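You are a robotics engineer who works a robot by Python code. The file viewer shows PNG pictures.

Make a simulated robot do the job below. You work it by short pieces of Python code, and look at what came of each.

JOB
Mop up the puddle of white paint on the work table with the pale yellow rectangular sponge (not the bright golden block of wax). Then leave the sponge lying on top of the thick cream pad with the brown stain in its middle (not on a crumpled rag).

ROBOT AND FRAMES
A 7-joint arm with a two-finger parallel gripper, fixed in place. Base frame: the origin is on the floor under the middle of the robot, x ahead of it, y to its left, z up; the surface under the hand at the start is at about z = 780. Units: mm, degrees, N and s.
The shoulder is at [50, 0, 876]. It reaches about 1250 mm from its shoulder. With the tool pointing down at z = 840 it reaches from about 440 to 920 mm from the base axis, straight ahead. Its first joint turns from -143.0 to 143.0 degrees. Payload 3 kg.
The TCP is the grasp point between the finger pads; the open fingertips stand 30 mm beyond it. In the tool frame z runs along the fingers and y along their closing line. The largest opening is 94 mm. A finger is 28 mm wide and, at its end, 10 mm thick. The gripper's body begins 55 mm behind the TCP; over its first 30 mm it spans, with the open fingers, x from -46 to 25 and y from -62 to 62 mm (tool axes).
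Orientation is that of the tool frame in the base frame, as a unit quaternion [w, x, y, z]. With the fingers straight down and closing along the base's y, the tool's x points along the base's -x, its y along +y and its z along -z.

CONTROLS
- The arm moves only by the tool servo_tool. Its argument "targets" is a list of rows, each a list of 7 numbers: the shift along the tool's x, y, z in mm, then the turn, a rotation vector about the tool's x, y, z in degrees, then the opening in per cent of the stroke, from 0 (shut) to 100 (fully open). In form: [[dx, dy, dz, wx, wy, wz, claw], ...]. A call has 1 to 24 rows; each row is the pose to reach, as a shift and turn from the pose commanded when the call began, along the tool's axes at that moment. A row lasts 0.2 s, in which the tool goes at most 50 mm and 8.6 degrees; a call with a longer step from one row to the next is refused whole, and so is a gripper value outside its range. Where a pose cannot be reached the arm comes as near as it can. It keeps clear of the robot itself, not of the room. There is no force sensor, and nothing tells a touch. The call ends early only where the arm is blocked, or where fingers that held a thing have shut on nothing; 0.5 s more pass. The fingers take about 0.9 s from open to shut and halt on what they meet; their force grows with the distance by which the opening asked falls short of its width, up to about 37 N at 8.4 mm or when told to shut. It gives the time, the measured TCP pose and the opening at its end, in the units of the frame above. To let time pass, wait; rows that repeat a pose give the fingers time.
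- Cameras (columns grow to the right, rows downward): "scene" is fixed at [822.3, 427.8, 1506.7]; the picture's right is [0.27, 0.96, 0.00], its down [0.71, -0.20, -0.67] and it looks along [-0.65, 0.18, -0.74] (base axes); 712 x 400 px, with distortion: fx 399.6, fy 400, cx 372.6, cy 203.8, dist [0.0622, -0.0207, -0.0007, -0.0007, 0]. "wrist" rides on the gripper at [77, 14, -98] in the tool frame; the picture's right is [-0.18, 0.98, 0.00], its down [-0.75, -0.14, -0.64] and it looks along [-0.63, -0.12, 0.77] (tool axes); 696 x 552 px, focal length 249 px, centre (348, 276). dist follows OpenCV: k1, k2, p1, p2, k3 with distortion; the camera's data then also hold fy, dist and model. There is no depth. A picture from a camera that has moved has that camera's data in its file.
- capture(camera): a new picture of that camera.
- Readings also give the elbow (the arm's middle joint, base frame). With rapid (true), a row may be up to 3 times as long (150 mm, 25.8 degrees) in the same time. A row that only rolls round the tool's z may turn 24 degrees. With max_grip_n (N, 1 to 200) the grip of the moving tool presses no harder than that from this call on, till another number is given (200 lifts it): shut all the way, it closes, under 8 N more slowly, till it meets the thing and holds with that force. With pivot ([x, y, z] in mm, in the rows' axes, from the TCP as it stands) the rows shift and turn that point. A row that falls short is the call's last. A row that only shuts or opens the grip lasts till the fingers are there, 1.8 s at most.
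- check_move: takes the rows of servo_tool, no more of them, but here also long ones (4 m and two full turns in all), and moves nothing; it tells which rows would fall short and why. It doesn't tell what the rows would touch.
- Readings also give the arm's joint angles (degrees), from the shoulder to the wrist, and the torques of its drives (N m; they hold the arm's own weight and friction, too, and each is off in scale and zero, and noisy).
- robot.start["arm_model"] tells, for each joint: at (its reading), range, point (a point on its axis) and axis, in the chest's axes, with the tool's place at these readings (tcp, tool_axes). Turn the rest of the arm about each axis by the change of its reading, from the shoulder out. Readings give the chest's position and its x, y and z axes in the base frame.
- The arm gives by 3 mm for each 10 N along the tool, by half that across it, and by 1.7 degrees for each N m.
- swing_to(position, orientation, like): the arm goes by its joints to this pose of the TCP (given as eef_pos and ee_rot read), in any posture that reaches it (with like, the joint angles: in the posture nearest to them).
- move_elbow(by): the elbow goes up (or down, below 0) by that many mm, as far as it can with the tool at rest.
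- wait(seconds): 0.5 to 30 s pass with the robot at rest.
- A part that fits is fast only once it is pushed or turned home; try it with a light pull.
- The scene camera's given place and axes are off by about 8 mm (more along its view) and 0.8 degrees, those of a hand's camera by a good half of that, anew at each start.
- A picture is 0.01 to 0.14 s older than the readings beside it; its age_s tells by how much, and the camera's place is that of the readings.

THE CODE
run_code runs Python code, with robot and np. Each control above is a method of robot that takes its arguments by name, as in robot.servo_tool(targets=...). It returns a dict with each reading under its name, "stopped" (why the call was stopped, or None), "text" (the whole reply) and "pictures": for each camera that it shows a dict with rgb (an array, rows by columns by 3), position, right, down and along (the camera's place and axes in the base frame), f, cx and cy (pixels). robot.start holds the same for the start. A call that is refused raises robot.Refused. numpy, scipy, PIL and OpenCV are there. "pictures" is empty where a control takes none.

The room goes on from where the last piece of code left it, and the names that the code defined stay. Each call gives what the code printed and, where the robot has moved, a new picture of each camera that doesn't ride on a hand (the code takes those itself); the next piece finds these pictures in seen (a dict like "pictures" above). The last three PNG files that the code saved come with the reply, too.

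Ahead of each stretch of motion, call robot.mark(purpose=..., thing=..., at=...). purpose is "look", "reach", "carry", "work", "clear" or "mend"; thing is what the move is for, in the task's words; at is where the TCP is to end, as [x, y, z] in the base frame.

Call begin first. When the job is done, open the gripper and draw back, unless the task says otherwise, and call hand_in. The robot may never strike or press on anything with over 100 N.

Request:
begin()

```text
The code runs in /workdir/runs/start0.
time: 0.0
eef_pos: [262.4, 622.3, 1054.3]
ee_rot: [-0.001, 0.0, 1.0, 0.0]
finger_gap: 94.1
joint angles: [-72.8, 11.5, 1.4, 16.9, -2.3, 25.9, 71.8]
joint torques: [-0.03, -24.68, -0.21, -3.93, 0.14, -0.18, 0.16]
elbow: [184.6, 386.1, 1405.3]
chest position: [0.4, -0.8, 960.7]
chest axes: [[1.0, 0.0, 0.0], [0.0, 1.0, -0.0001], [0.0, 0.0001, 1.0]]
at 0 s; pictures: scene
```

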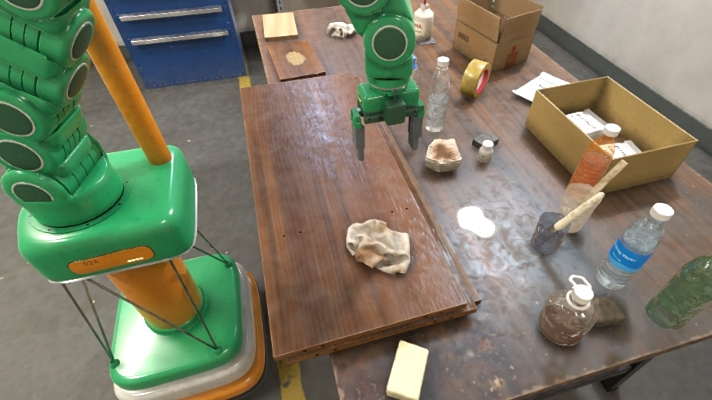

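```python
from PIL import Image
import cv2
s=robot.start
print({k:v for k,v in s.items() if k not in('pictures',)})
p=s['pictures']['scene']
print({k:v for k,v in p.items() if k!='rgb'})
Image.fromarray(p['rgb']).resize((1780,1000),Image.LANCZOS).save('s0.png')
w=robot.capture(camera='wrist')
pw=w['pictures']['wrist']
print({k:v for k,v in pw.items() if k!='rgb'})
Image.fromarray(pw['rgb']).resize((1392,1104),Image.LANCZOS).save('w0.png')
```

```text
{'stopped': None, 'text': 'time: 0.0\neef_pos: [262.4, 622.3, 1054.3]\nee_rot: [-0.001, 0.0, 1.0, 0.0]\nfinger_gap: 94.1\njoint angles: [-72.8, 11.5, 1.4, 16.9, -2.3, 25.9, 71.8]\njoint torques: [-0.03, -24.68, -0.21, -3.93, 0.14, -0.18, 0.16]\nelbow: [184.6, 386.1, 1405.3]\nchest position: [0.4, -0.8, 960.7]\nchest axes: [[1.0, 0.0, 0.0], [0.0, 1.0, -0.0001], [0.0, 0.0001, 1.0]]', 'time': 0.0, 'eef_pos': [262.4, 622.3, 1054.3], 'ee_rot': [-0.001, 0.0, 1.0, 0.0], 'finger_gap': 94.1, 'joint angles': [-72.8, 11.5, 1.4, 16.9, -2.3, 25.9, 71.8], 'joint torques': [-0.03, -24.68, -0.21, -3.93, 0.14, -0.18, 0.16], 'elbow': [184.6, 386.1, 1405.3], 'chest position': [0.4, -0.8, 960.7], 'chest axes': [[1.0, 0.0, 0.0], [0.0, 1.0, -0.0001], [0.0, 0.0001, 1.0]], 'arm_model': {'at': [-72.83, 11.52, 1.36, 16.92, -2.28, 25.91, 71.78], 'range': [[-141.0, 141.0], [-24.0, 37.0], [-36.0, 36.0], [-17.0, 37.0], [-164.0, 164.0], [-39.0, 39.0], [-172.0, 172.0]], 'point': [[50.0, -0.1, -84.8], [64.2, 46.1, 155.7], [93.5, 134.2, 290.5], [185.2, 386.2, 445.4], [210.2, 462.1, 428.0], [262.5, 621.3, 289.2], [262.5, 621.3, 229.2]], 'axis': [[0.0, 0.0001, -1.0], [-2.8664, 0.8854, 0.0], [0.4862, 1.5739, -1.1342], [-3.7859, 1.2817, 0.1558], [0.3055, 0.9282, -0.2123], [-2.8496, 0.938, 0.0003], [-0.0001, 0.0001, -1.0]], 'slides': [False, False, False, False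, False, False, False], 'tcp': [262.5, 621.4, 94.2], 'tool_axes': [[-1.0, 0.0, 0.0001], [0.0, 1.0, 0.0001], [-0.0001, 0.0001, -1.0]]}}
{'position': array([ 822.3,  427.8, 1506.7]), 'right': array([0.274 , 0.9617, 0.    ]), 'down': array([ 0.7119, -0.2028, -0.6724]), 'along': array([-0.6466,  0.1842, -0.7402]), 'f': 399.6, 'cx': 372.6, 'cy': 203.8, 'fy': 400.0, 'dist': array([ 0.0622, -0.0207, -0.0007, -0.0007,  0.    ]), 'model': 'radial', 'age_s': 0.119}
{'position': array([ 186. ,  634.9, 1151.8]), 'right': array([ 1.841e-01,  9.829e-01, -6.000e-04]), 'down': array([ 0.7533, -0.1407,  0.6424]), 'along': array([ 0.6313, -0.1186, -0.7664]), 'f': 248.6, 'cx': 348.0, 'cy': 276.0, 'age_s': 0.05}
at 0 s; pictures: s0.png, w0.png
```

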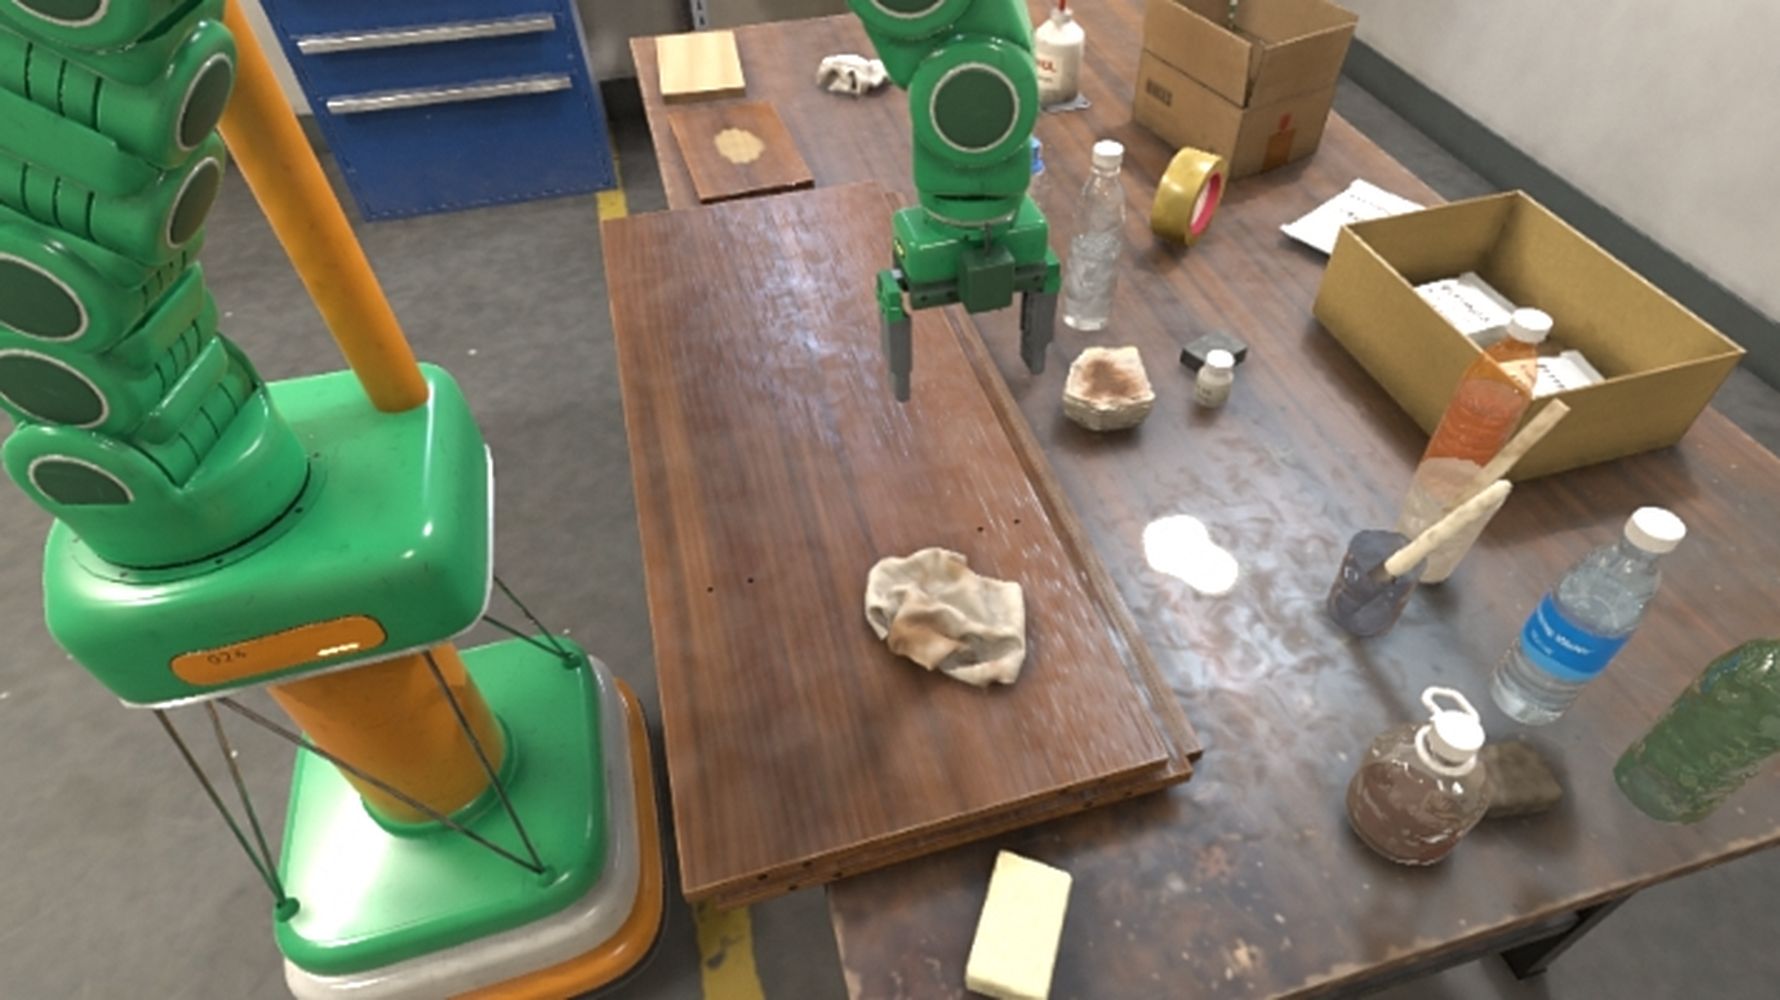

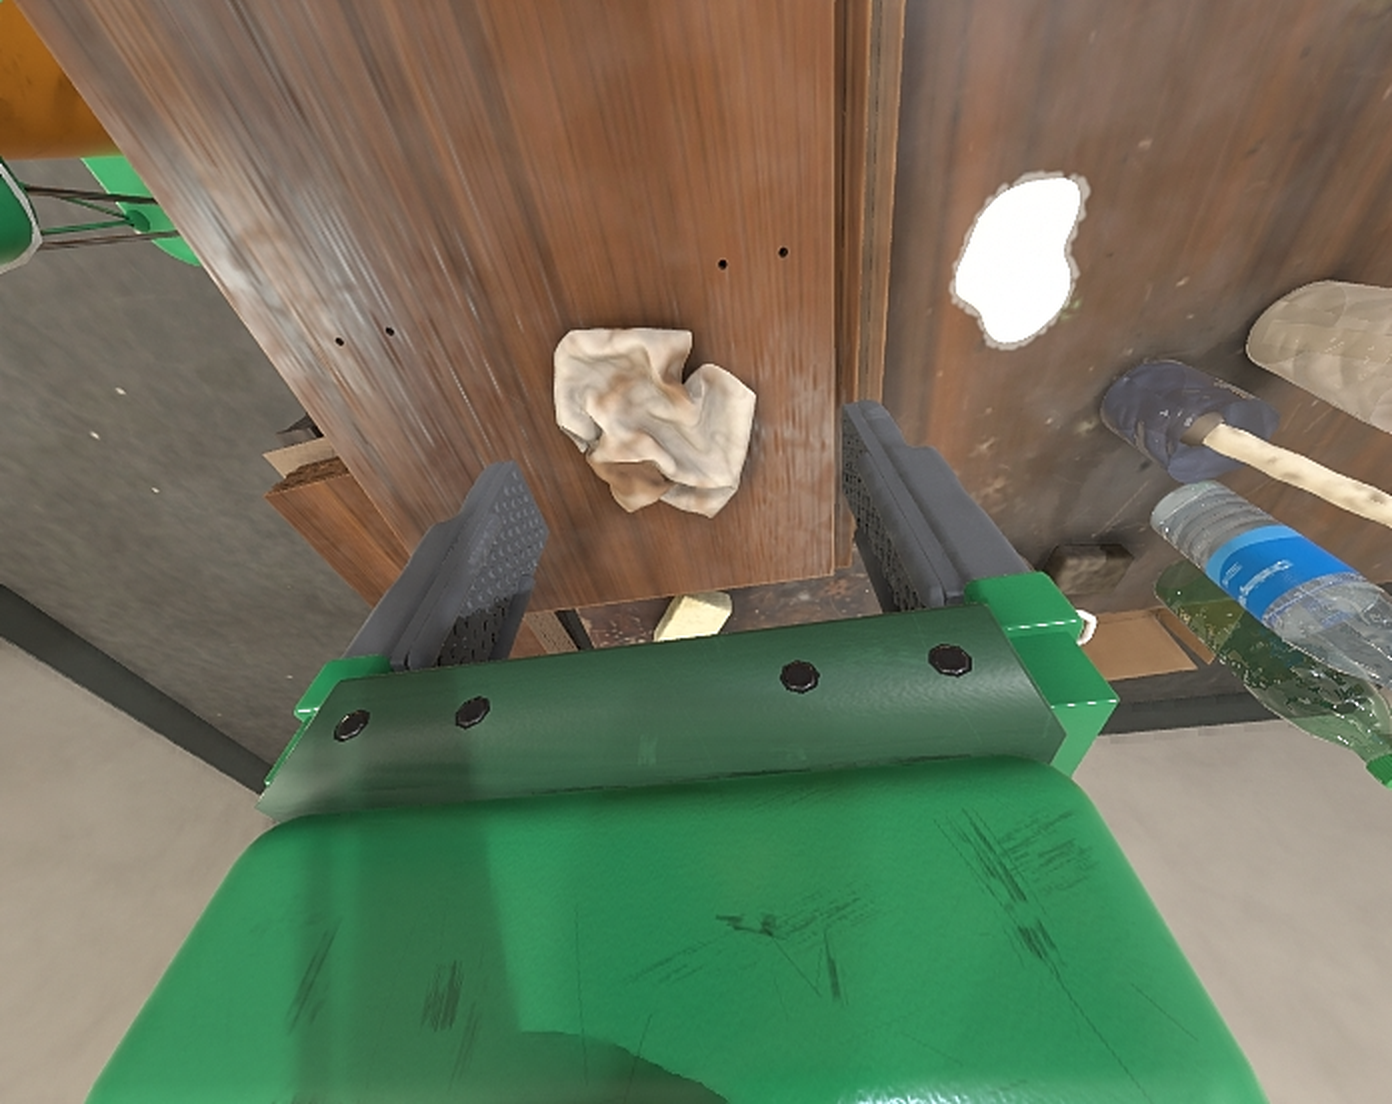

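```python
def ray(p,u,v):
    if 'dist' in p and p.get('dist') is not None:
        K=np.array([[p['f'],0,p['cx']],[0,p.get('fy',p['f']),p['cy']],[0,0,1]])
        x,y=cv2.undistortPoints(np.array([[[u,v]]],float),K,np.array(p['dist'],float))[0,0]
    else:
        x=(u-p['cx'])/p['f']; y=(v-p['cy'])/p['f']
    d=np.array(p['along'])+x*np.array(p['right'])+y*np.array(p['down'])
    return np.array(p['position'],float),d/np.linalg.norm(d)
def onz(p,u,v,z):
    o,d=ray(p,u,v); return o+d*(z-o[2])/d[2]
def tri(*obs):
    A=np.zeros((3,3));b=np.zeros(3);R=[]
    for p,u,v in obs:
        o,d=ray(p,u,v);M=np.eye(3)-np.outer(d,d);A+=M;b+=M@o;R.append((o,M))
    X=np.linalg.solve(A,b)
    return X.round(1),[round(float(np.linalg.norm(M@(X-o))),1) for o,M in R]
def proj(p,X):
    d=np.array(X,float)-np.array(p['position'])
    z=d@p['along'];x=d@p['right']/z;y=d@p['down']/z
    if p.get('dist') is not None:
        k1,k2,p1,p2,k3=p['dist'];r2=x*x+y*y;c=1+k1*r2+k2*r2*r2+k3*r2**3
        x,y=x*c+2*p1*x*y+p2*(r2+2*x*x),y*c+p1*(r2+2*y*y)+2*p2*x*y
    return np.array([p['cx']+p['f']*x,p['cy']+p.get('fy',p['f'])*y])
def crop(p,box,name,k=6,grid=10):
    from PIL import ImageDraw
    im=Image.fromarray(p['rgb']).crop(box).resize(((box[2]-box[0])*k,(box[3]-box[1])*k),Image.BICUBIC)
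    d=ImageDraw.Draw(im)
    for u in range((box[0]//grid+1)*grid,box[2],grid):
        X=(u-box[0]+.5)*k; d.line([(X,0),(X,8)],fill=(0,255,255)); d.text((X-8,9),str(u),fill=(0,255,255))
    for v in range((box[1]//grid+1)*grid,box[3],grid):
        Y=(v-box[1]+.5)*k; d.line([(0,Y),(8,Y)],fill=(0,255,255)); d.text((10,Y-5),str(v),fill=(0,255,255))
    im.save(name)
S0=p;W0=pw
crop(S0,(360,320,460,400),'a.png',10)
crop(S0,(400,110,520,250),'b.png',8)
crop(W0,(300,270,400,340),'c.png',10)
print('holes',tri((S0,391.5,211),(W0,361,132)),tri((S0,406.5,208),(W0,391.5,126)),tri((S0,283.5,235.5),(W0,169.5,170.5)),tri((S0,300,231.5),(W0,194.5,165)))
print('puddle',tri((S0,476,221),(W0,509,129)))
print('board corner',tri((S0,466.5,303),(W0,416,286)))
```

```text
holes (array([247.2, 638.2, 809.6]), [1.0, 1.0]) (array([247.7, 674.9, 809.4]), [1.1, 1.1]) (array([246.6, 385.5, 808.6]), [3.0, 3.0]) (array([246.2, 422. , 809. ]), [2.8, 2.8])
puddle (array([290.8, 841. , 757.6]), [0.6, 0.6])
board corner (array([511. , 701.5, 813.9]), [0.7, 0.7])
at 0 s; pictures: a.png, b.png, c.png
```

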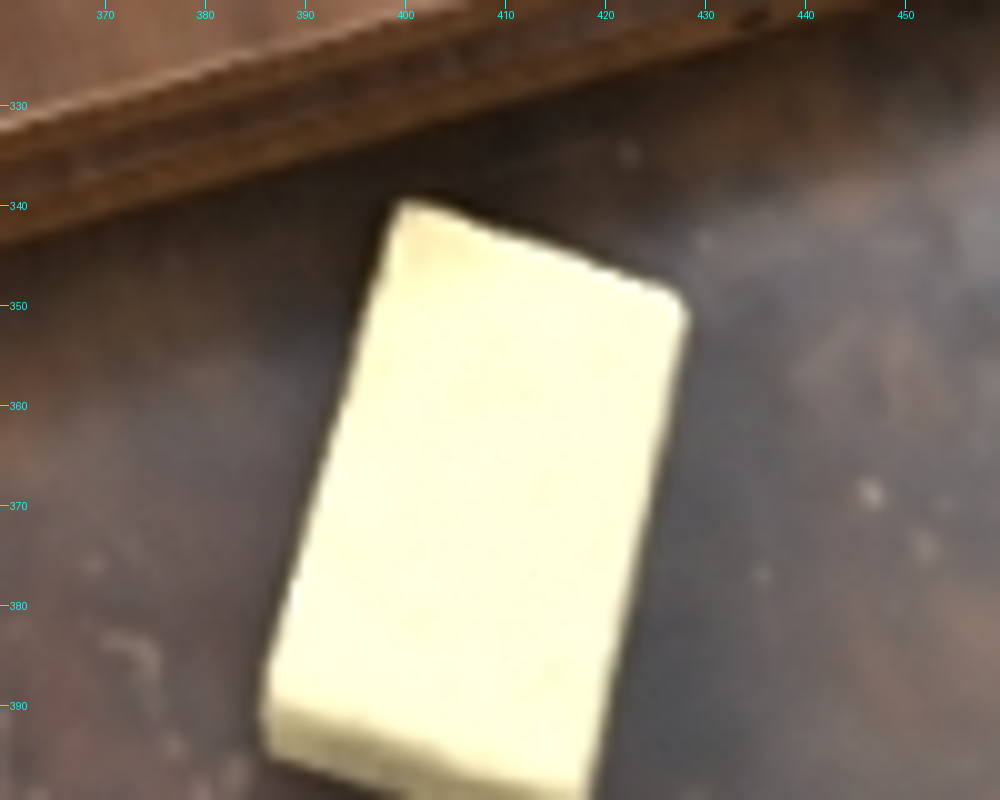

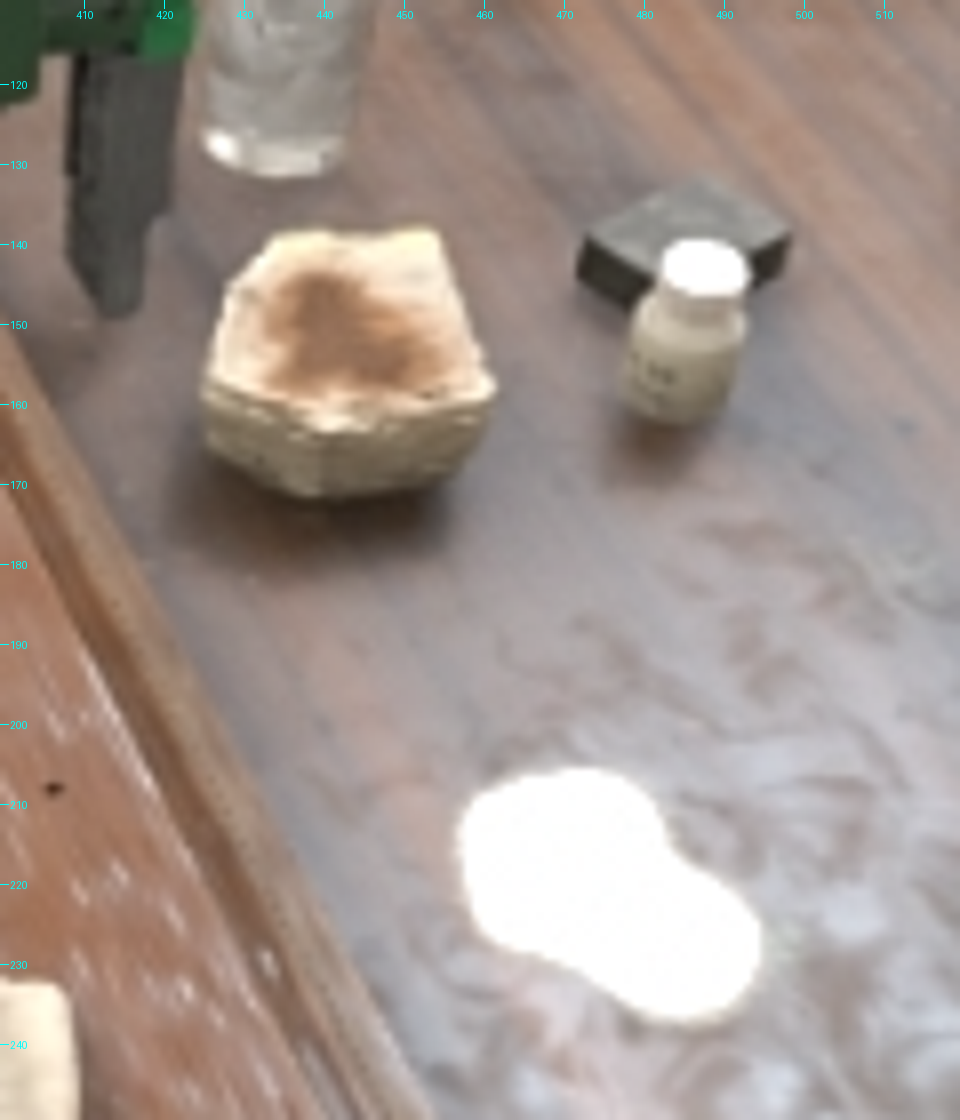

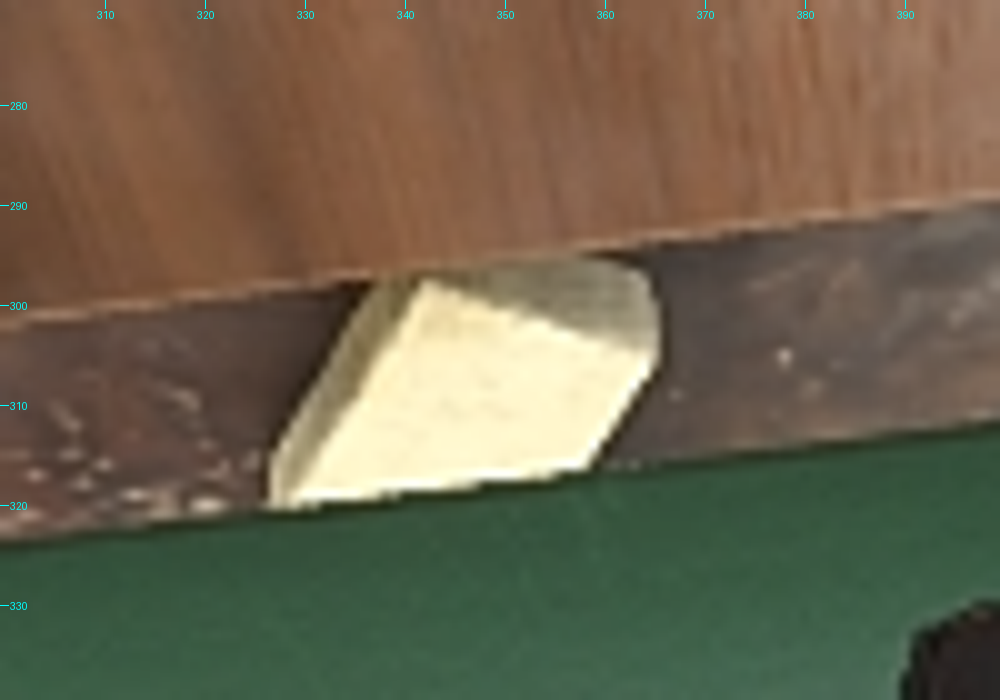

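```python
print(tri((S0,399.5,339.5),(W0,342,297.5)),tri((S0,429,349.5),(W0,365.5,305)))
for z in (780,785,790):
    C=np.array([onz(S0,u,v,z) for u,v in [(399.5,339),(429,349.5),(418.5,399.5),(385.5,389)]])
    print(z,C.round(1).tolist(),C.mean(0).round(1),[np.linalg.norm(C[i]-C[(i+1)%4]).round(1) for i in range(4)])
print('bottom',onz(S0,386.5,395,757))
# puddle
def puddle(p,box,z,th=235):
    a=p['rgb'][box[1]:box[3],box[0]:box[2]].min(2)>th
    cs,_=cv2.findContours(a.astype(np.uint8),cv2.RETR_EXTERNAL,cv2.CHAIN_APPROX_NONE)
    c=max(cs,key=cv2.contourArea)[:,0,:]+np.array(box[:2])
    return np.array([onz(p,u,v,z) for u,v in c])
PS=puddle(S0,(450,200,500,245),757);PW=puddle(W0,(470,80,550,180),757)
print(PS.min(0),PS.max(0),PW.min(0),PW.max(0))
for n,(u,v,z) in dict(padtop=(443,150,795),padbot=(440,171,757),cup=(545,243,757),bottle_or=(572,224,757),bottle_clear=(434,126,757),small=(484,158,757),jug=(563,322,757),blue=(610,277,757),bcorner=(481,301,775),bedge=(420,190,775),bedge2=(408,190,810),rag=(378,247,825)).items():
    print(n,onz(S0,u,v,z).round(0))
# top-down
def ortho(p,z,x0,x1,y0,y1,res=1.0):
    xs=np.arange(x0,x1,res);ys=np.arange(y0,y1,res)
    X,Y=np.meshgrid(xs,ys,indexing='ij')
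    d=np.stack([X,Y,np.full_like(X,z)],-1)-np.array(p['position'])
    zz=d@p['along'];x=d@p['right']/zz;y=d@p['down']/zz
    if p.get('dist') is not None:
        k1,k2,p1,p2,k3=p['dist'];r2=x*x+y*y;c=1+k1*r2+k2*r2*r2+k3*r2**3
        x,y=x*c+2*p1*x*y+p2*(r2+2*x*x),y*c+p1*(r2+2*y*y)+2*p2*x*y
    U=(p['cx']+p['f']*x).astype(np.float32);V=(p['cy']+p.get('fy',p['f'])*y).astype(np.float32)
    U[zz<=0]=-1
    im=cv2.remap(np.ascontiguousarray(p['rgb']),U,V,cv2.INTER_CUBIC)
    st=50 if res>=.5 else 20
    for x in range(int(np.ceil(x0/st))*st,int(x1),st):
        r=int((x-x0)/res);cv2.line(im,(0,r),(10,r),(0,255,255));cv2.putText(im,str(x),(12,r+4),0,.4,(0,255,255))
        for y in range(int(np.ceil(y0/st))*st,int(y1),st):
            cv2.circle(im,(int((y-y0)/res),r),1,(0,255,255),-1)
    for y in range(int(np.ceil(y0/st))*st,int(y1),st):
        c=int((y-y0)/res);cv2.line(im,(c,0),(c,10),(0,255,255));cv2.putText(im,str(y),(c-12,22),0,.4,(0,255,255))
    return im
Image.fromarray(np.hstack([ortho(S0,757,-100,800,400,1200),ortho(W0,757,-100,800,400,1200)])).save('a.png')
crop(S0,(240,0,560,130),'b.png',5,20)
```

```text
(array([535.4, 558.9, 793.5]), [1.9, 1.9]) (array([567. , 603.4, 792.9]), [2.8, 2.8])
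780 [[529.6, 563.6, 780.0], [562.9, 609.4, 780.0], [637.0, 561.2, 780.0], [606.1, 512.5, 780.0]] [583.9 561.6 780. ] [np.float64(56.6), np.float64(88.3), np.float64(57.6), np.float64(91.9)]
785 [[531.6, 562.6, 785.0], [564.7, 608.1, 785.0], [638.2, 560.2, 785.0], [607.6, 511.9, 785.0]] [585.5 560.7 785. ] [np.float64(56.2), np.float64(87.7), np.float64(57.2), np.float64(91.3)]
790 [[533.6, 561.7, 790.0], [566.5, 606.9, 790.0], [639.5, 559.3, 790.0], [609.1, 511.3, 790.0]] [587.2 559.8 790. ] [np.float64(55.9), np.float64(87.1), np.float64(56.8), np.float64(90.7)]
bottom [609.08790413 513.97723815 757.        ]
[241.40250349 797.1840518  757.        ] [339.46728018 876.46160725 757.        ] [247.18038006 801.12915435 757.        ] [348.30958504 881.306981   757.        ]
padtop [ 63. 844. 795.]
padbot [102. 825. 757.]
cup [394. 963. 757.]
bottle_or [ 361. 1055.  757.]
bottle_clear [-90. 883. 757.]
small [ 86. 963. 757.]
jug [573. 890. 757.]
blue [ 510. 1045.  757.]
bcorner [497. 748. 775.]
bedge [171. 739. 775.]
bedge2 [194. 696. 810.]
rag [348. 575. 825.]
at 0 s; pictures: a.png, b.png
```

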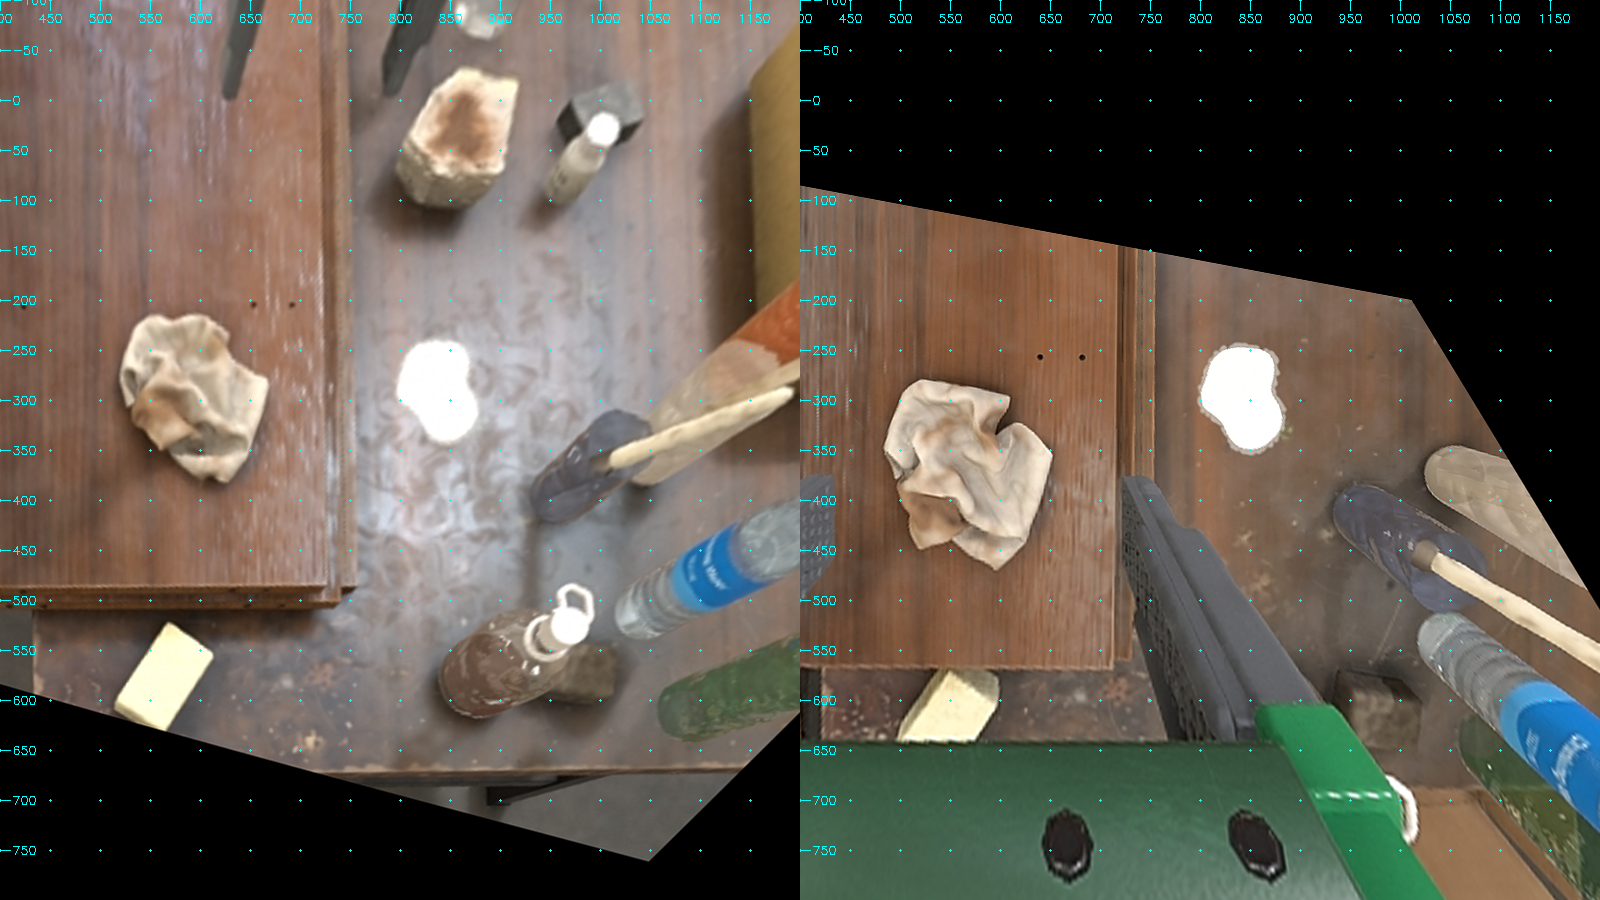

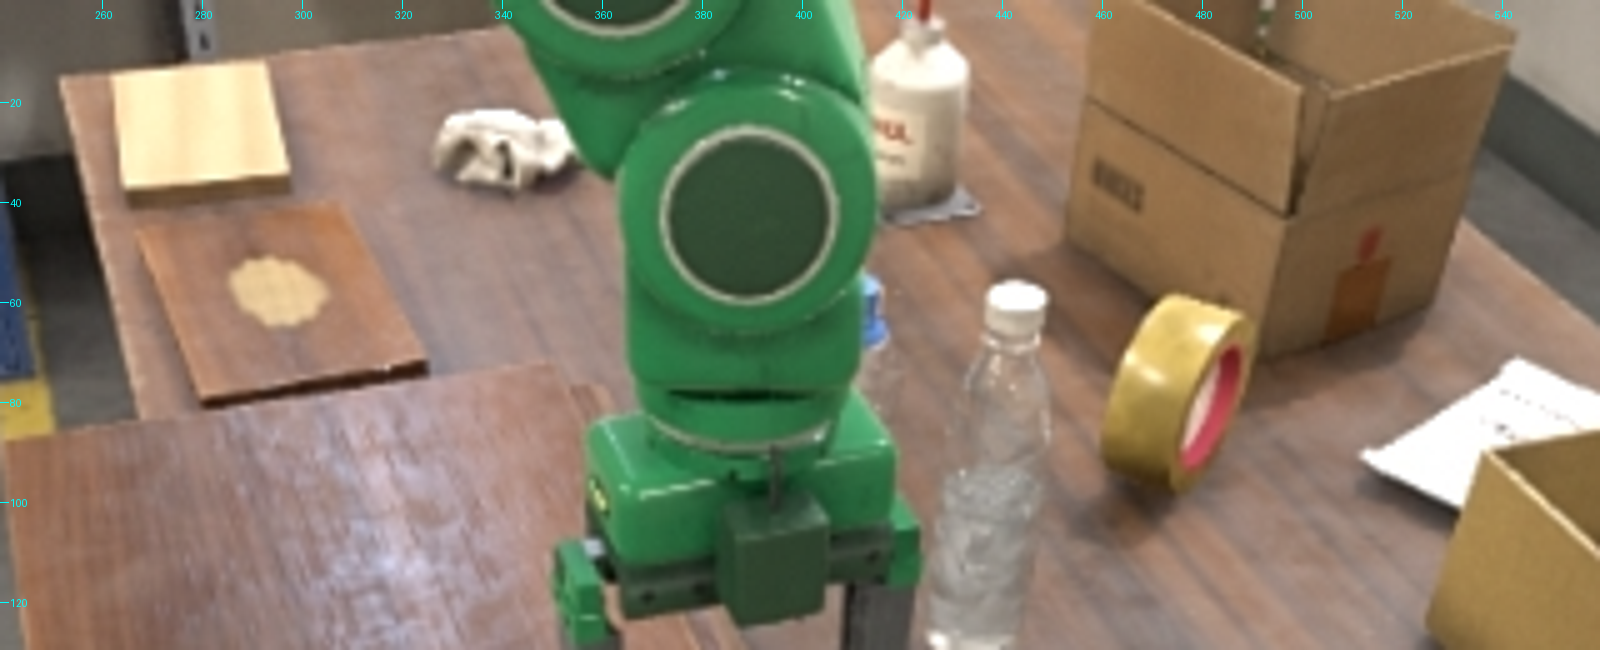

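```python
from scipy.spatial.transform import Rotation as Rot, Slerp
def Rq(q): return Rot.from_quat([q[1],q[2],q[3],q[0]])
R0=Rot.from_matrix(np.diag([-1.,1,-1]))
def RY(yaw,tilt=0): return Rot.from_euler('z',yaw,degrees=True)*R0*Rot.from_euler('y',tilt,degrees=True)
cmdP=np.array(s['eef_pos']);cmdR=Rq(s['ee_rot'])
def rows(poses):
    return [list(map(float,[*cmdR.inv().apply(np.array(P)-cmdP),*(cmdR.inv()*R).as_rotvec(degrees=True),g])) for P,R,g in poses]
def chk(poses):
    r=robot.check_move(targets=rows(poses));print(r['text']);return r
r=chk([((587,560,900),RY(-33.5),100),((587,560,797),RY(-33.5),100)])
print(r.keys())
for P in [(295,840),(350,850),(330,885),(360,890),(63,844)]:
    print(P);chk([((250,780,870),RY(0),100),((*P,850),RY(0),100),((*P,795),RY(0),100)])
```

```text
every row is in reach
dict_keys(['stopped', 'text', 'every row is in reach', 'pictures'])
(295, 840)
every row is in reach
(350, 850)
would fall short: row 2, 3 (row 2: the arm can't take that pose from this posture; short by 37.0 mm and 0.0 degrees; no clear posture reaches the last pose from here; it does with the tool turned by [11.0, 11.0, 0.0] degrees about the base axes)
(330, 885)
would fall short: row 2, 3 (row 2: the arm can't take that pose from this posture; short by 62.0 mm and 0.0 degrees; no clear posture reaches the last pose from here; it does with the tool turned by [15.0, 0.0, 0.0] degrees about the base axes)
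(360, 890)
would fall short: row 2, 3 (row 2: the arm can't take that pose from this posture; short by 80.0 mm and 0.0 degrees; no clear posture reaches the last pose from here; it does with the tool turned by [30.0, 0.0, 0.0] degrees about the base axes)
(63, 844)
every row is in reach
at 0 s; pictures: scene
```

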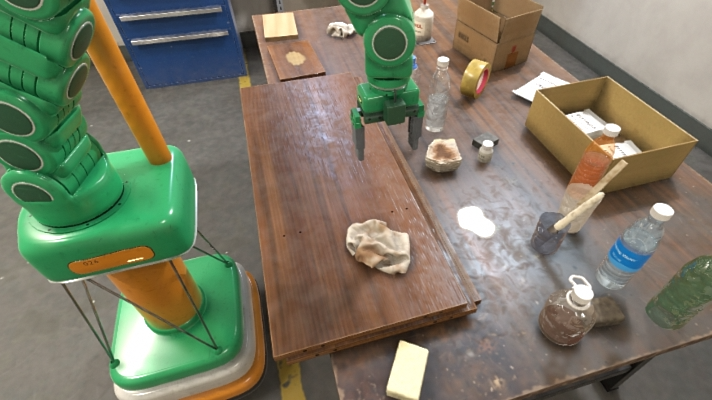

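```python
def ok(poses):
    try: return 'every row is in reach' in robot.check_move(targets=rows(poses))['text']
    except robot.Refused as e: print(e); return False
def rmax(yaw,tilt,z,az=74):
    lo,hi=800,1000
    d=np.array([np.cos(np.radians(az)),np.sin(np.radians(az))])
    f=lambda r:ok([((260,700,950),RY(yaw,tilt),100),((50+800*d[0],800*d[1],z),RY(yaw,tilt),100),((50+r*d[0],r*d[1],z),RY(yaw,tilt),100)])
    if not f(lo): return None
    for i in range(6):
        m=(lo+hi)/2
        if f(m): lo=m
        else: hi=m
    return round(lo)
print(RY(-90,20).as_matrix().round(2))
for yaw,tilt in [(0,0),(-90,10),(-90,15),(-90,20),(-80,15),(-80,20),(-70,20),(74,-10),(74,-15),(74,-20),(50,-15),(50,-20)]:
    print(yaw,tilt,[rmax(yaw,tilt,795,az) for az in (69,79)],rmax(yaw,tilt,860))
for yaw,t in [(-33.5,15),(-33.5,20),(-33.5,-15),(-33.5,-20)]:
    print(yaw,t);chk([((587,560,900),RY(yaw,t),100),((587,560,797),RY(yaw,t),100)])
```

```text
[[-0.    1.   -0.  ]
 [ 0.94  0.    0.34]
 [ 0.34 -0.   -0.94]]
0 0 [878, 878] 872
-90 10 [916, 919] 912
-90 15 [934, 938] 931
-90 20 [956, 959] 953
-80 15 [928, 934] 928
-80 20 [947, 953] 947
-70 20 [938, 947] 941
74 -10 [919, 919] 919
74 -15 [941, 941] 938
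74 -20 [959, 959] 956
50 -15 [938, 934] 931
50 -20 [956, 950] 953
-33.5 15
every row is in reach
-33.5 20
every row is in reach
-33.5 -15
every row is in reach
-33.5 -20
every row is in reach
at 0 s; pictures: scene
```

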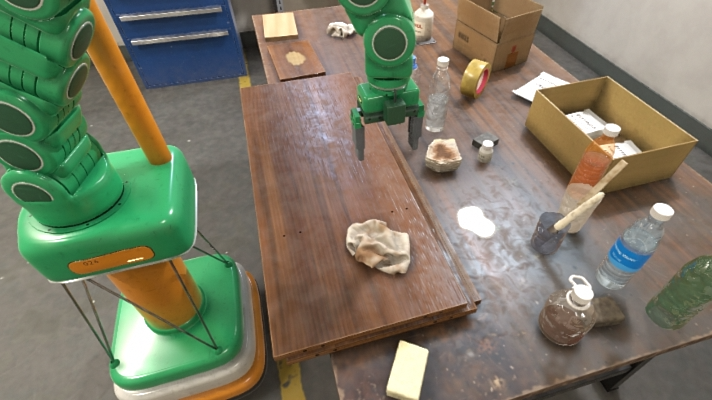

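```python
LOG=[]
def send(poses,**kw):
    global cmdP,cmdR,last
    r=robot.servo_tool(targets=rows(poses),**kw)
    last=r
    if r['stopped'] is None:
        cmdP=np.array(poses[-1][0],float);cmdR=poses[-1][1]
    else:
        print('STOPPED',r['text']);cmdP=np.array(r['eef_pos']);cmdR=Rq(r['ee_rot'])
    LOG.append({k:r[k] for k in('time','eef_pos','ee_rot','finger_gap','joint angles','joint torques')})
    print('t',r['time'],'pos',r['eef_pos'],'err',(np.array(r['eef_pos'])-cmdP).round(1),(Rq(r['ee_rot'])*cmdR.inv()).as_rotvec(degrees=True).round(2),'gap',r['finger_gap'],'\n q',r['joint angles'],'tau',r['joint torques'])
    return r
def ease(n,a=.3):
    t=(np.arange(200)+.5)/200
    v=np.minimum(1,np.minimum(t,1-t)/a+.08);c=np.r_[0,np.cumsum(v)];c/=c[-1]
    return np.interp(np.arange(1,n+1)/n,np.linspace(0,1,201),c)
def curve(pts,rad=40):
    pts=[np.array(q,float) for q in pts];out=[pts[0]]
    for i in range(1,len(pts)-1):
        a,b,c=pts[i-1:i+2];la=np.linalg.norm(a-b);lc=np.linalg.norm(c-b)
        A=b+(a-b)*min(rad/la,.5);C=b+(c-b)*min(rad/lc,.5)
        out+=[(1-t)**2*A+2*t*(1-t)*b+t*t*C for t in np.linspace(0,1,15)]
    out.append(pts[-1]);out=np.array(out)
    L=np.r_[0,np.cumsum(np.linalg.norm(np.diff(out,axis=0),axis=1))]
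    return out,L
def path(pts,R1,g0,g1=None,step=38,astep=7,rad=40,rspan=(0,1),a=.3,nmin=2):
    g1=g0 if g1 is None else g1
    out,L=curve([cmdP]+list(pts),rad)
    sl=Slerp([0,1],Rot.concatenate([cmdR,R1]))
    for n in range(nmin,60):
        e=ease(n,a)
        ps=[(np.array([np.interp(x*L[-1],L,out[:,k]) for k in range(3)]),sl(float(np.clip((x-rspan[0])/(rspan[1]-rspan[0]),0,1))),g0+(g1-g0)*min(x,1)) for x in e]
        al=[(cmdP,cmdR,g0)]+ps
        if all(np.linalg.norm(al[i+1][0]-al[i][0])<=step and np.degrees((al[i][1].inv()*al[i+1][1]).magnitude())<=astep for i in range(n)): return ps
TILT=18
Rg=RY(-33.5,TILT);zt=Rg.as_matrix()[:,2]
fwd=np.array([np.cos(np.radians(146.5)),np.sin(np.radians(146.5)),0])
G=np.array([588,559,799.])-6*fwd
pre=G-85*zt
ps=path([pre+np.array([-40,10,70]),pre],Rg,100,rad=80)
print(len(ps),pre);chk(ps)
robot.mark(purpose='reach',thing='pale yellow sponge',at=G.round().tolist())
r=send(ps)
W1=robot.capture(camera='wrist')['pictures']['wrist']
Image.fromarray(W1['rgb']).resize((1392,1104),Image.LANCZOS).save('w.png')
```

```text
15 [614.90653062 541.19095588 879.83980389]
every row is in reach
t 3.5 pos [615.0, 539.0, 881.0] err [ 0.1 -2.2  1.2] [ 0.3  -0.19  0.02] gap 94.1 
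 q [-61.3, 22.9, 16.6, 6.0, 4.9, 30.5, 63.9] tau [-0.44, -29.18, -3.27, -2.09, 1.28, -0.22, 0.2]
at 4 s; pictures: scene, w.png
```

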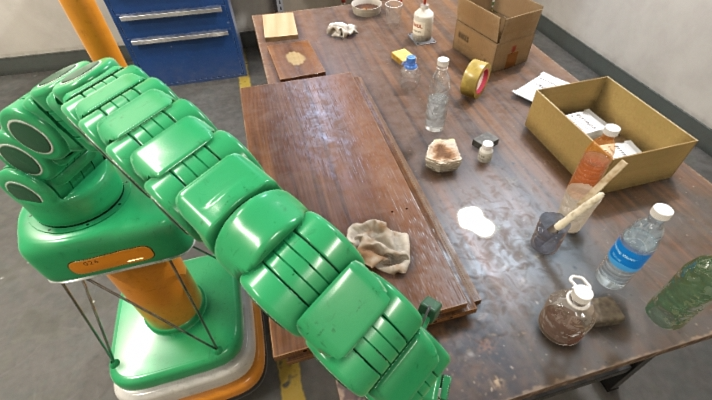

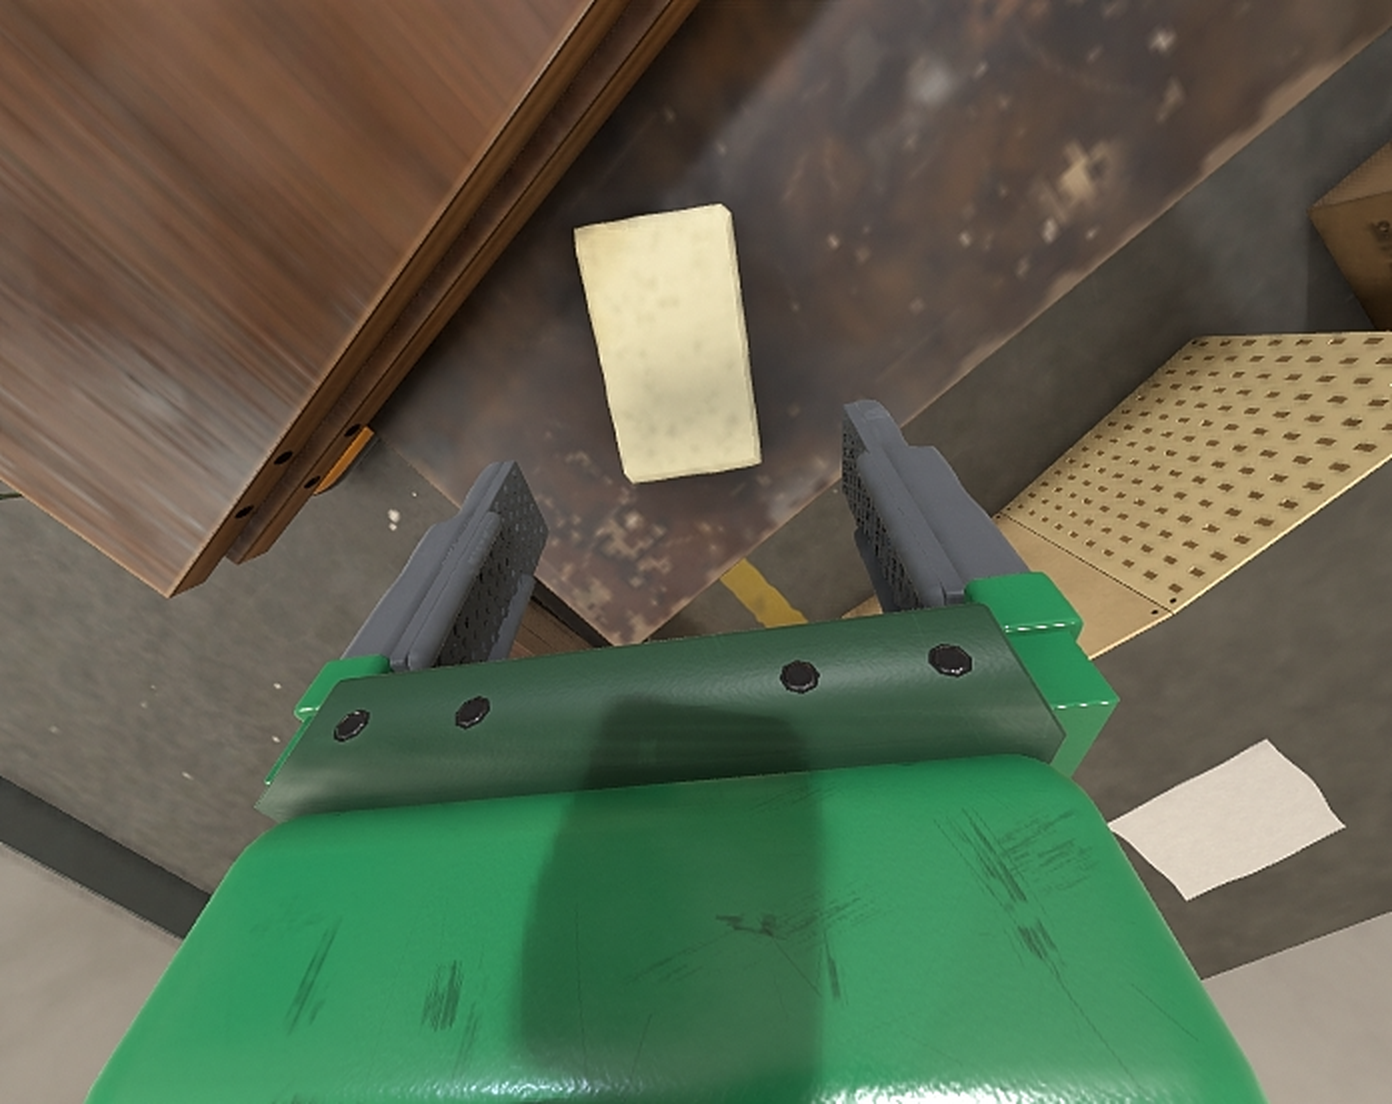

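```python
S1=seen['scene']
print(tri((W0,342,297.5),(W1,287,114.5)),tri((W0,365.5,305),(W1,363,101.5)))
print(tri((S0,399.5,339.5),(W0,342,297.5),(W1,287,114.5)),tri((S0,429,349.5),(W0,365.5,305),(W1,363,101.5)))
print(tri((S0,385.5,389),(W1,313.5,241.5)))
for z in (785,790,795):
    C=np.array([onz(W1,u,v,z) for u,v in [(286.5,114),(364.5,101),(380.5,231),(313.5,242)]])
    d=(C[2]+C[3]-C[0]-C[1])
    print(z,C.round(1).tolist(),C.mean(0).round(1),[np.linalg.norm(C[i]-C[(i+1)%4]).round(1) for i in range(4)],np.degrees(np.arctan2(d[1],d[0])))
Image.fromarray(np.vstack([ortho(q,757,490,700,400,800,.5) for q in (S0,W0,W1)])).save('a.png')
crop(W1,(220,80,480,320),'b.png',5,20)
for t in [(14,47,30),(-14,47,30),(14,-47,30),(-14,-47,30),(0,47,30),(0,-47,30)]:
    print(t,proj(W1,np.array(r['eef_pos'])+Rq(r['ee_rot']).apply(t)).round(1))
```

```text
(array([524.2, 560.9, 804.4]), [1.4, 1.4]) (array([554.2, 602.7, 804.3]), [0.9, 0.9])
(array([529.9, 560.2, 797.9]), [7.3, 2.2, 7.4]) (array([560.9, 603.8, 796.6]), [7.7, 2.8, 7.8])
(array([601.8, 508.9, 781.4]), [5.7, 5.7])
785 [[517.7, 561.1, 785.0], [551.6, 607.5, 785.0], [630.0, 555.1, 785.0], [597.6, 505.9, 785.0]] [574.2 557.4 785. ] [np.float64(57.5), np.float64(94.3), np.float64(58.9), np.float64(97.1)] -34.24544992134738
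790 [[519.3, 561.4, 790.0], [552.5, 606.7, 790.0], [628.9, 555.5, 790.0], [597.3, 507.5, 790.0]] [574.5 557.8 790. ] [np.float64(56.1), np.float64(92.0), np.float64(57.5), np.float64(94.8)] -34.24544992134743
795 [[521.0, 561.7, 795.0], [553.3, 605.9, 795.0], [627.9, 555.9, 795.0], [597.0, 509.1, 795.0]] [574.8 558.2 795. ] [np.float64(54.7), np.float64(89.8), np.float64(56.1), np.float64(92.5)] -34.24544992134745
(14, 47, 30) [431.4 203.1]
(-14, 47, 30) [430.1 246.7]
(14, -47, 30) [264.7 231.6]
(-14, -47, 30) [281.8 269. ]
(0, 47, 30) [430.7 226.3]
(0, -47, 30) [273.7 251.4]
at 4 s; pictures: a.png, b.png
```

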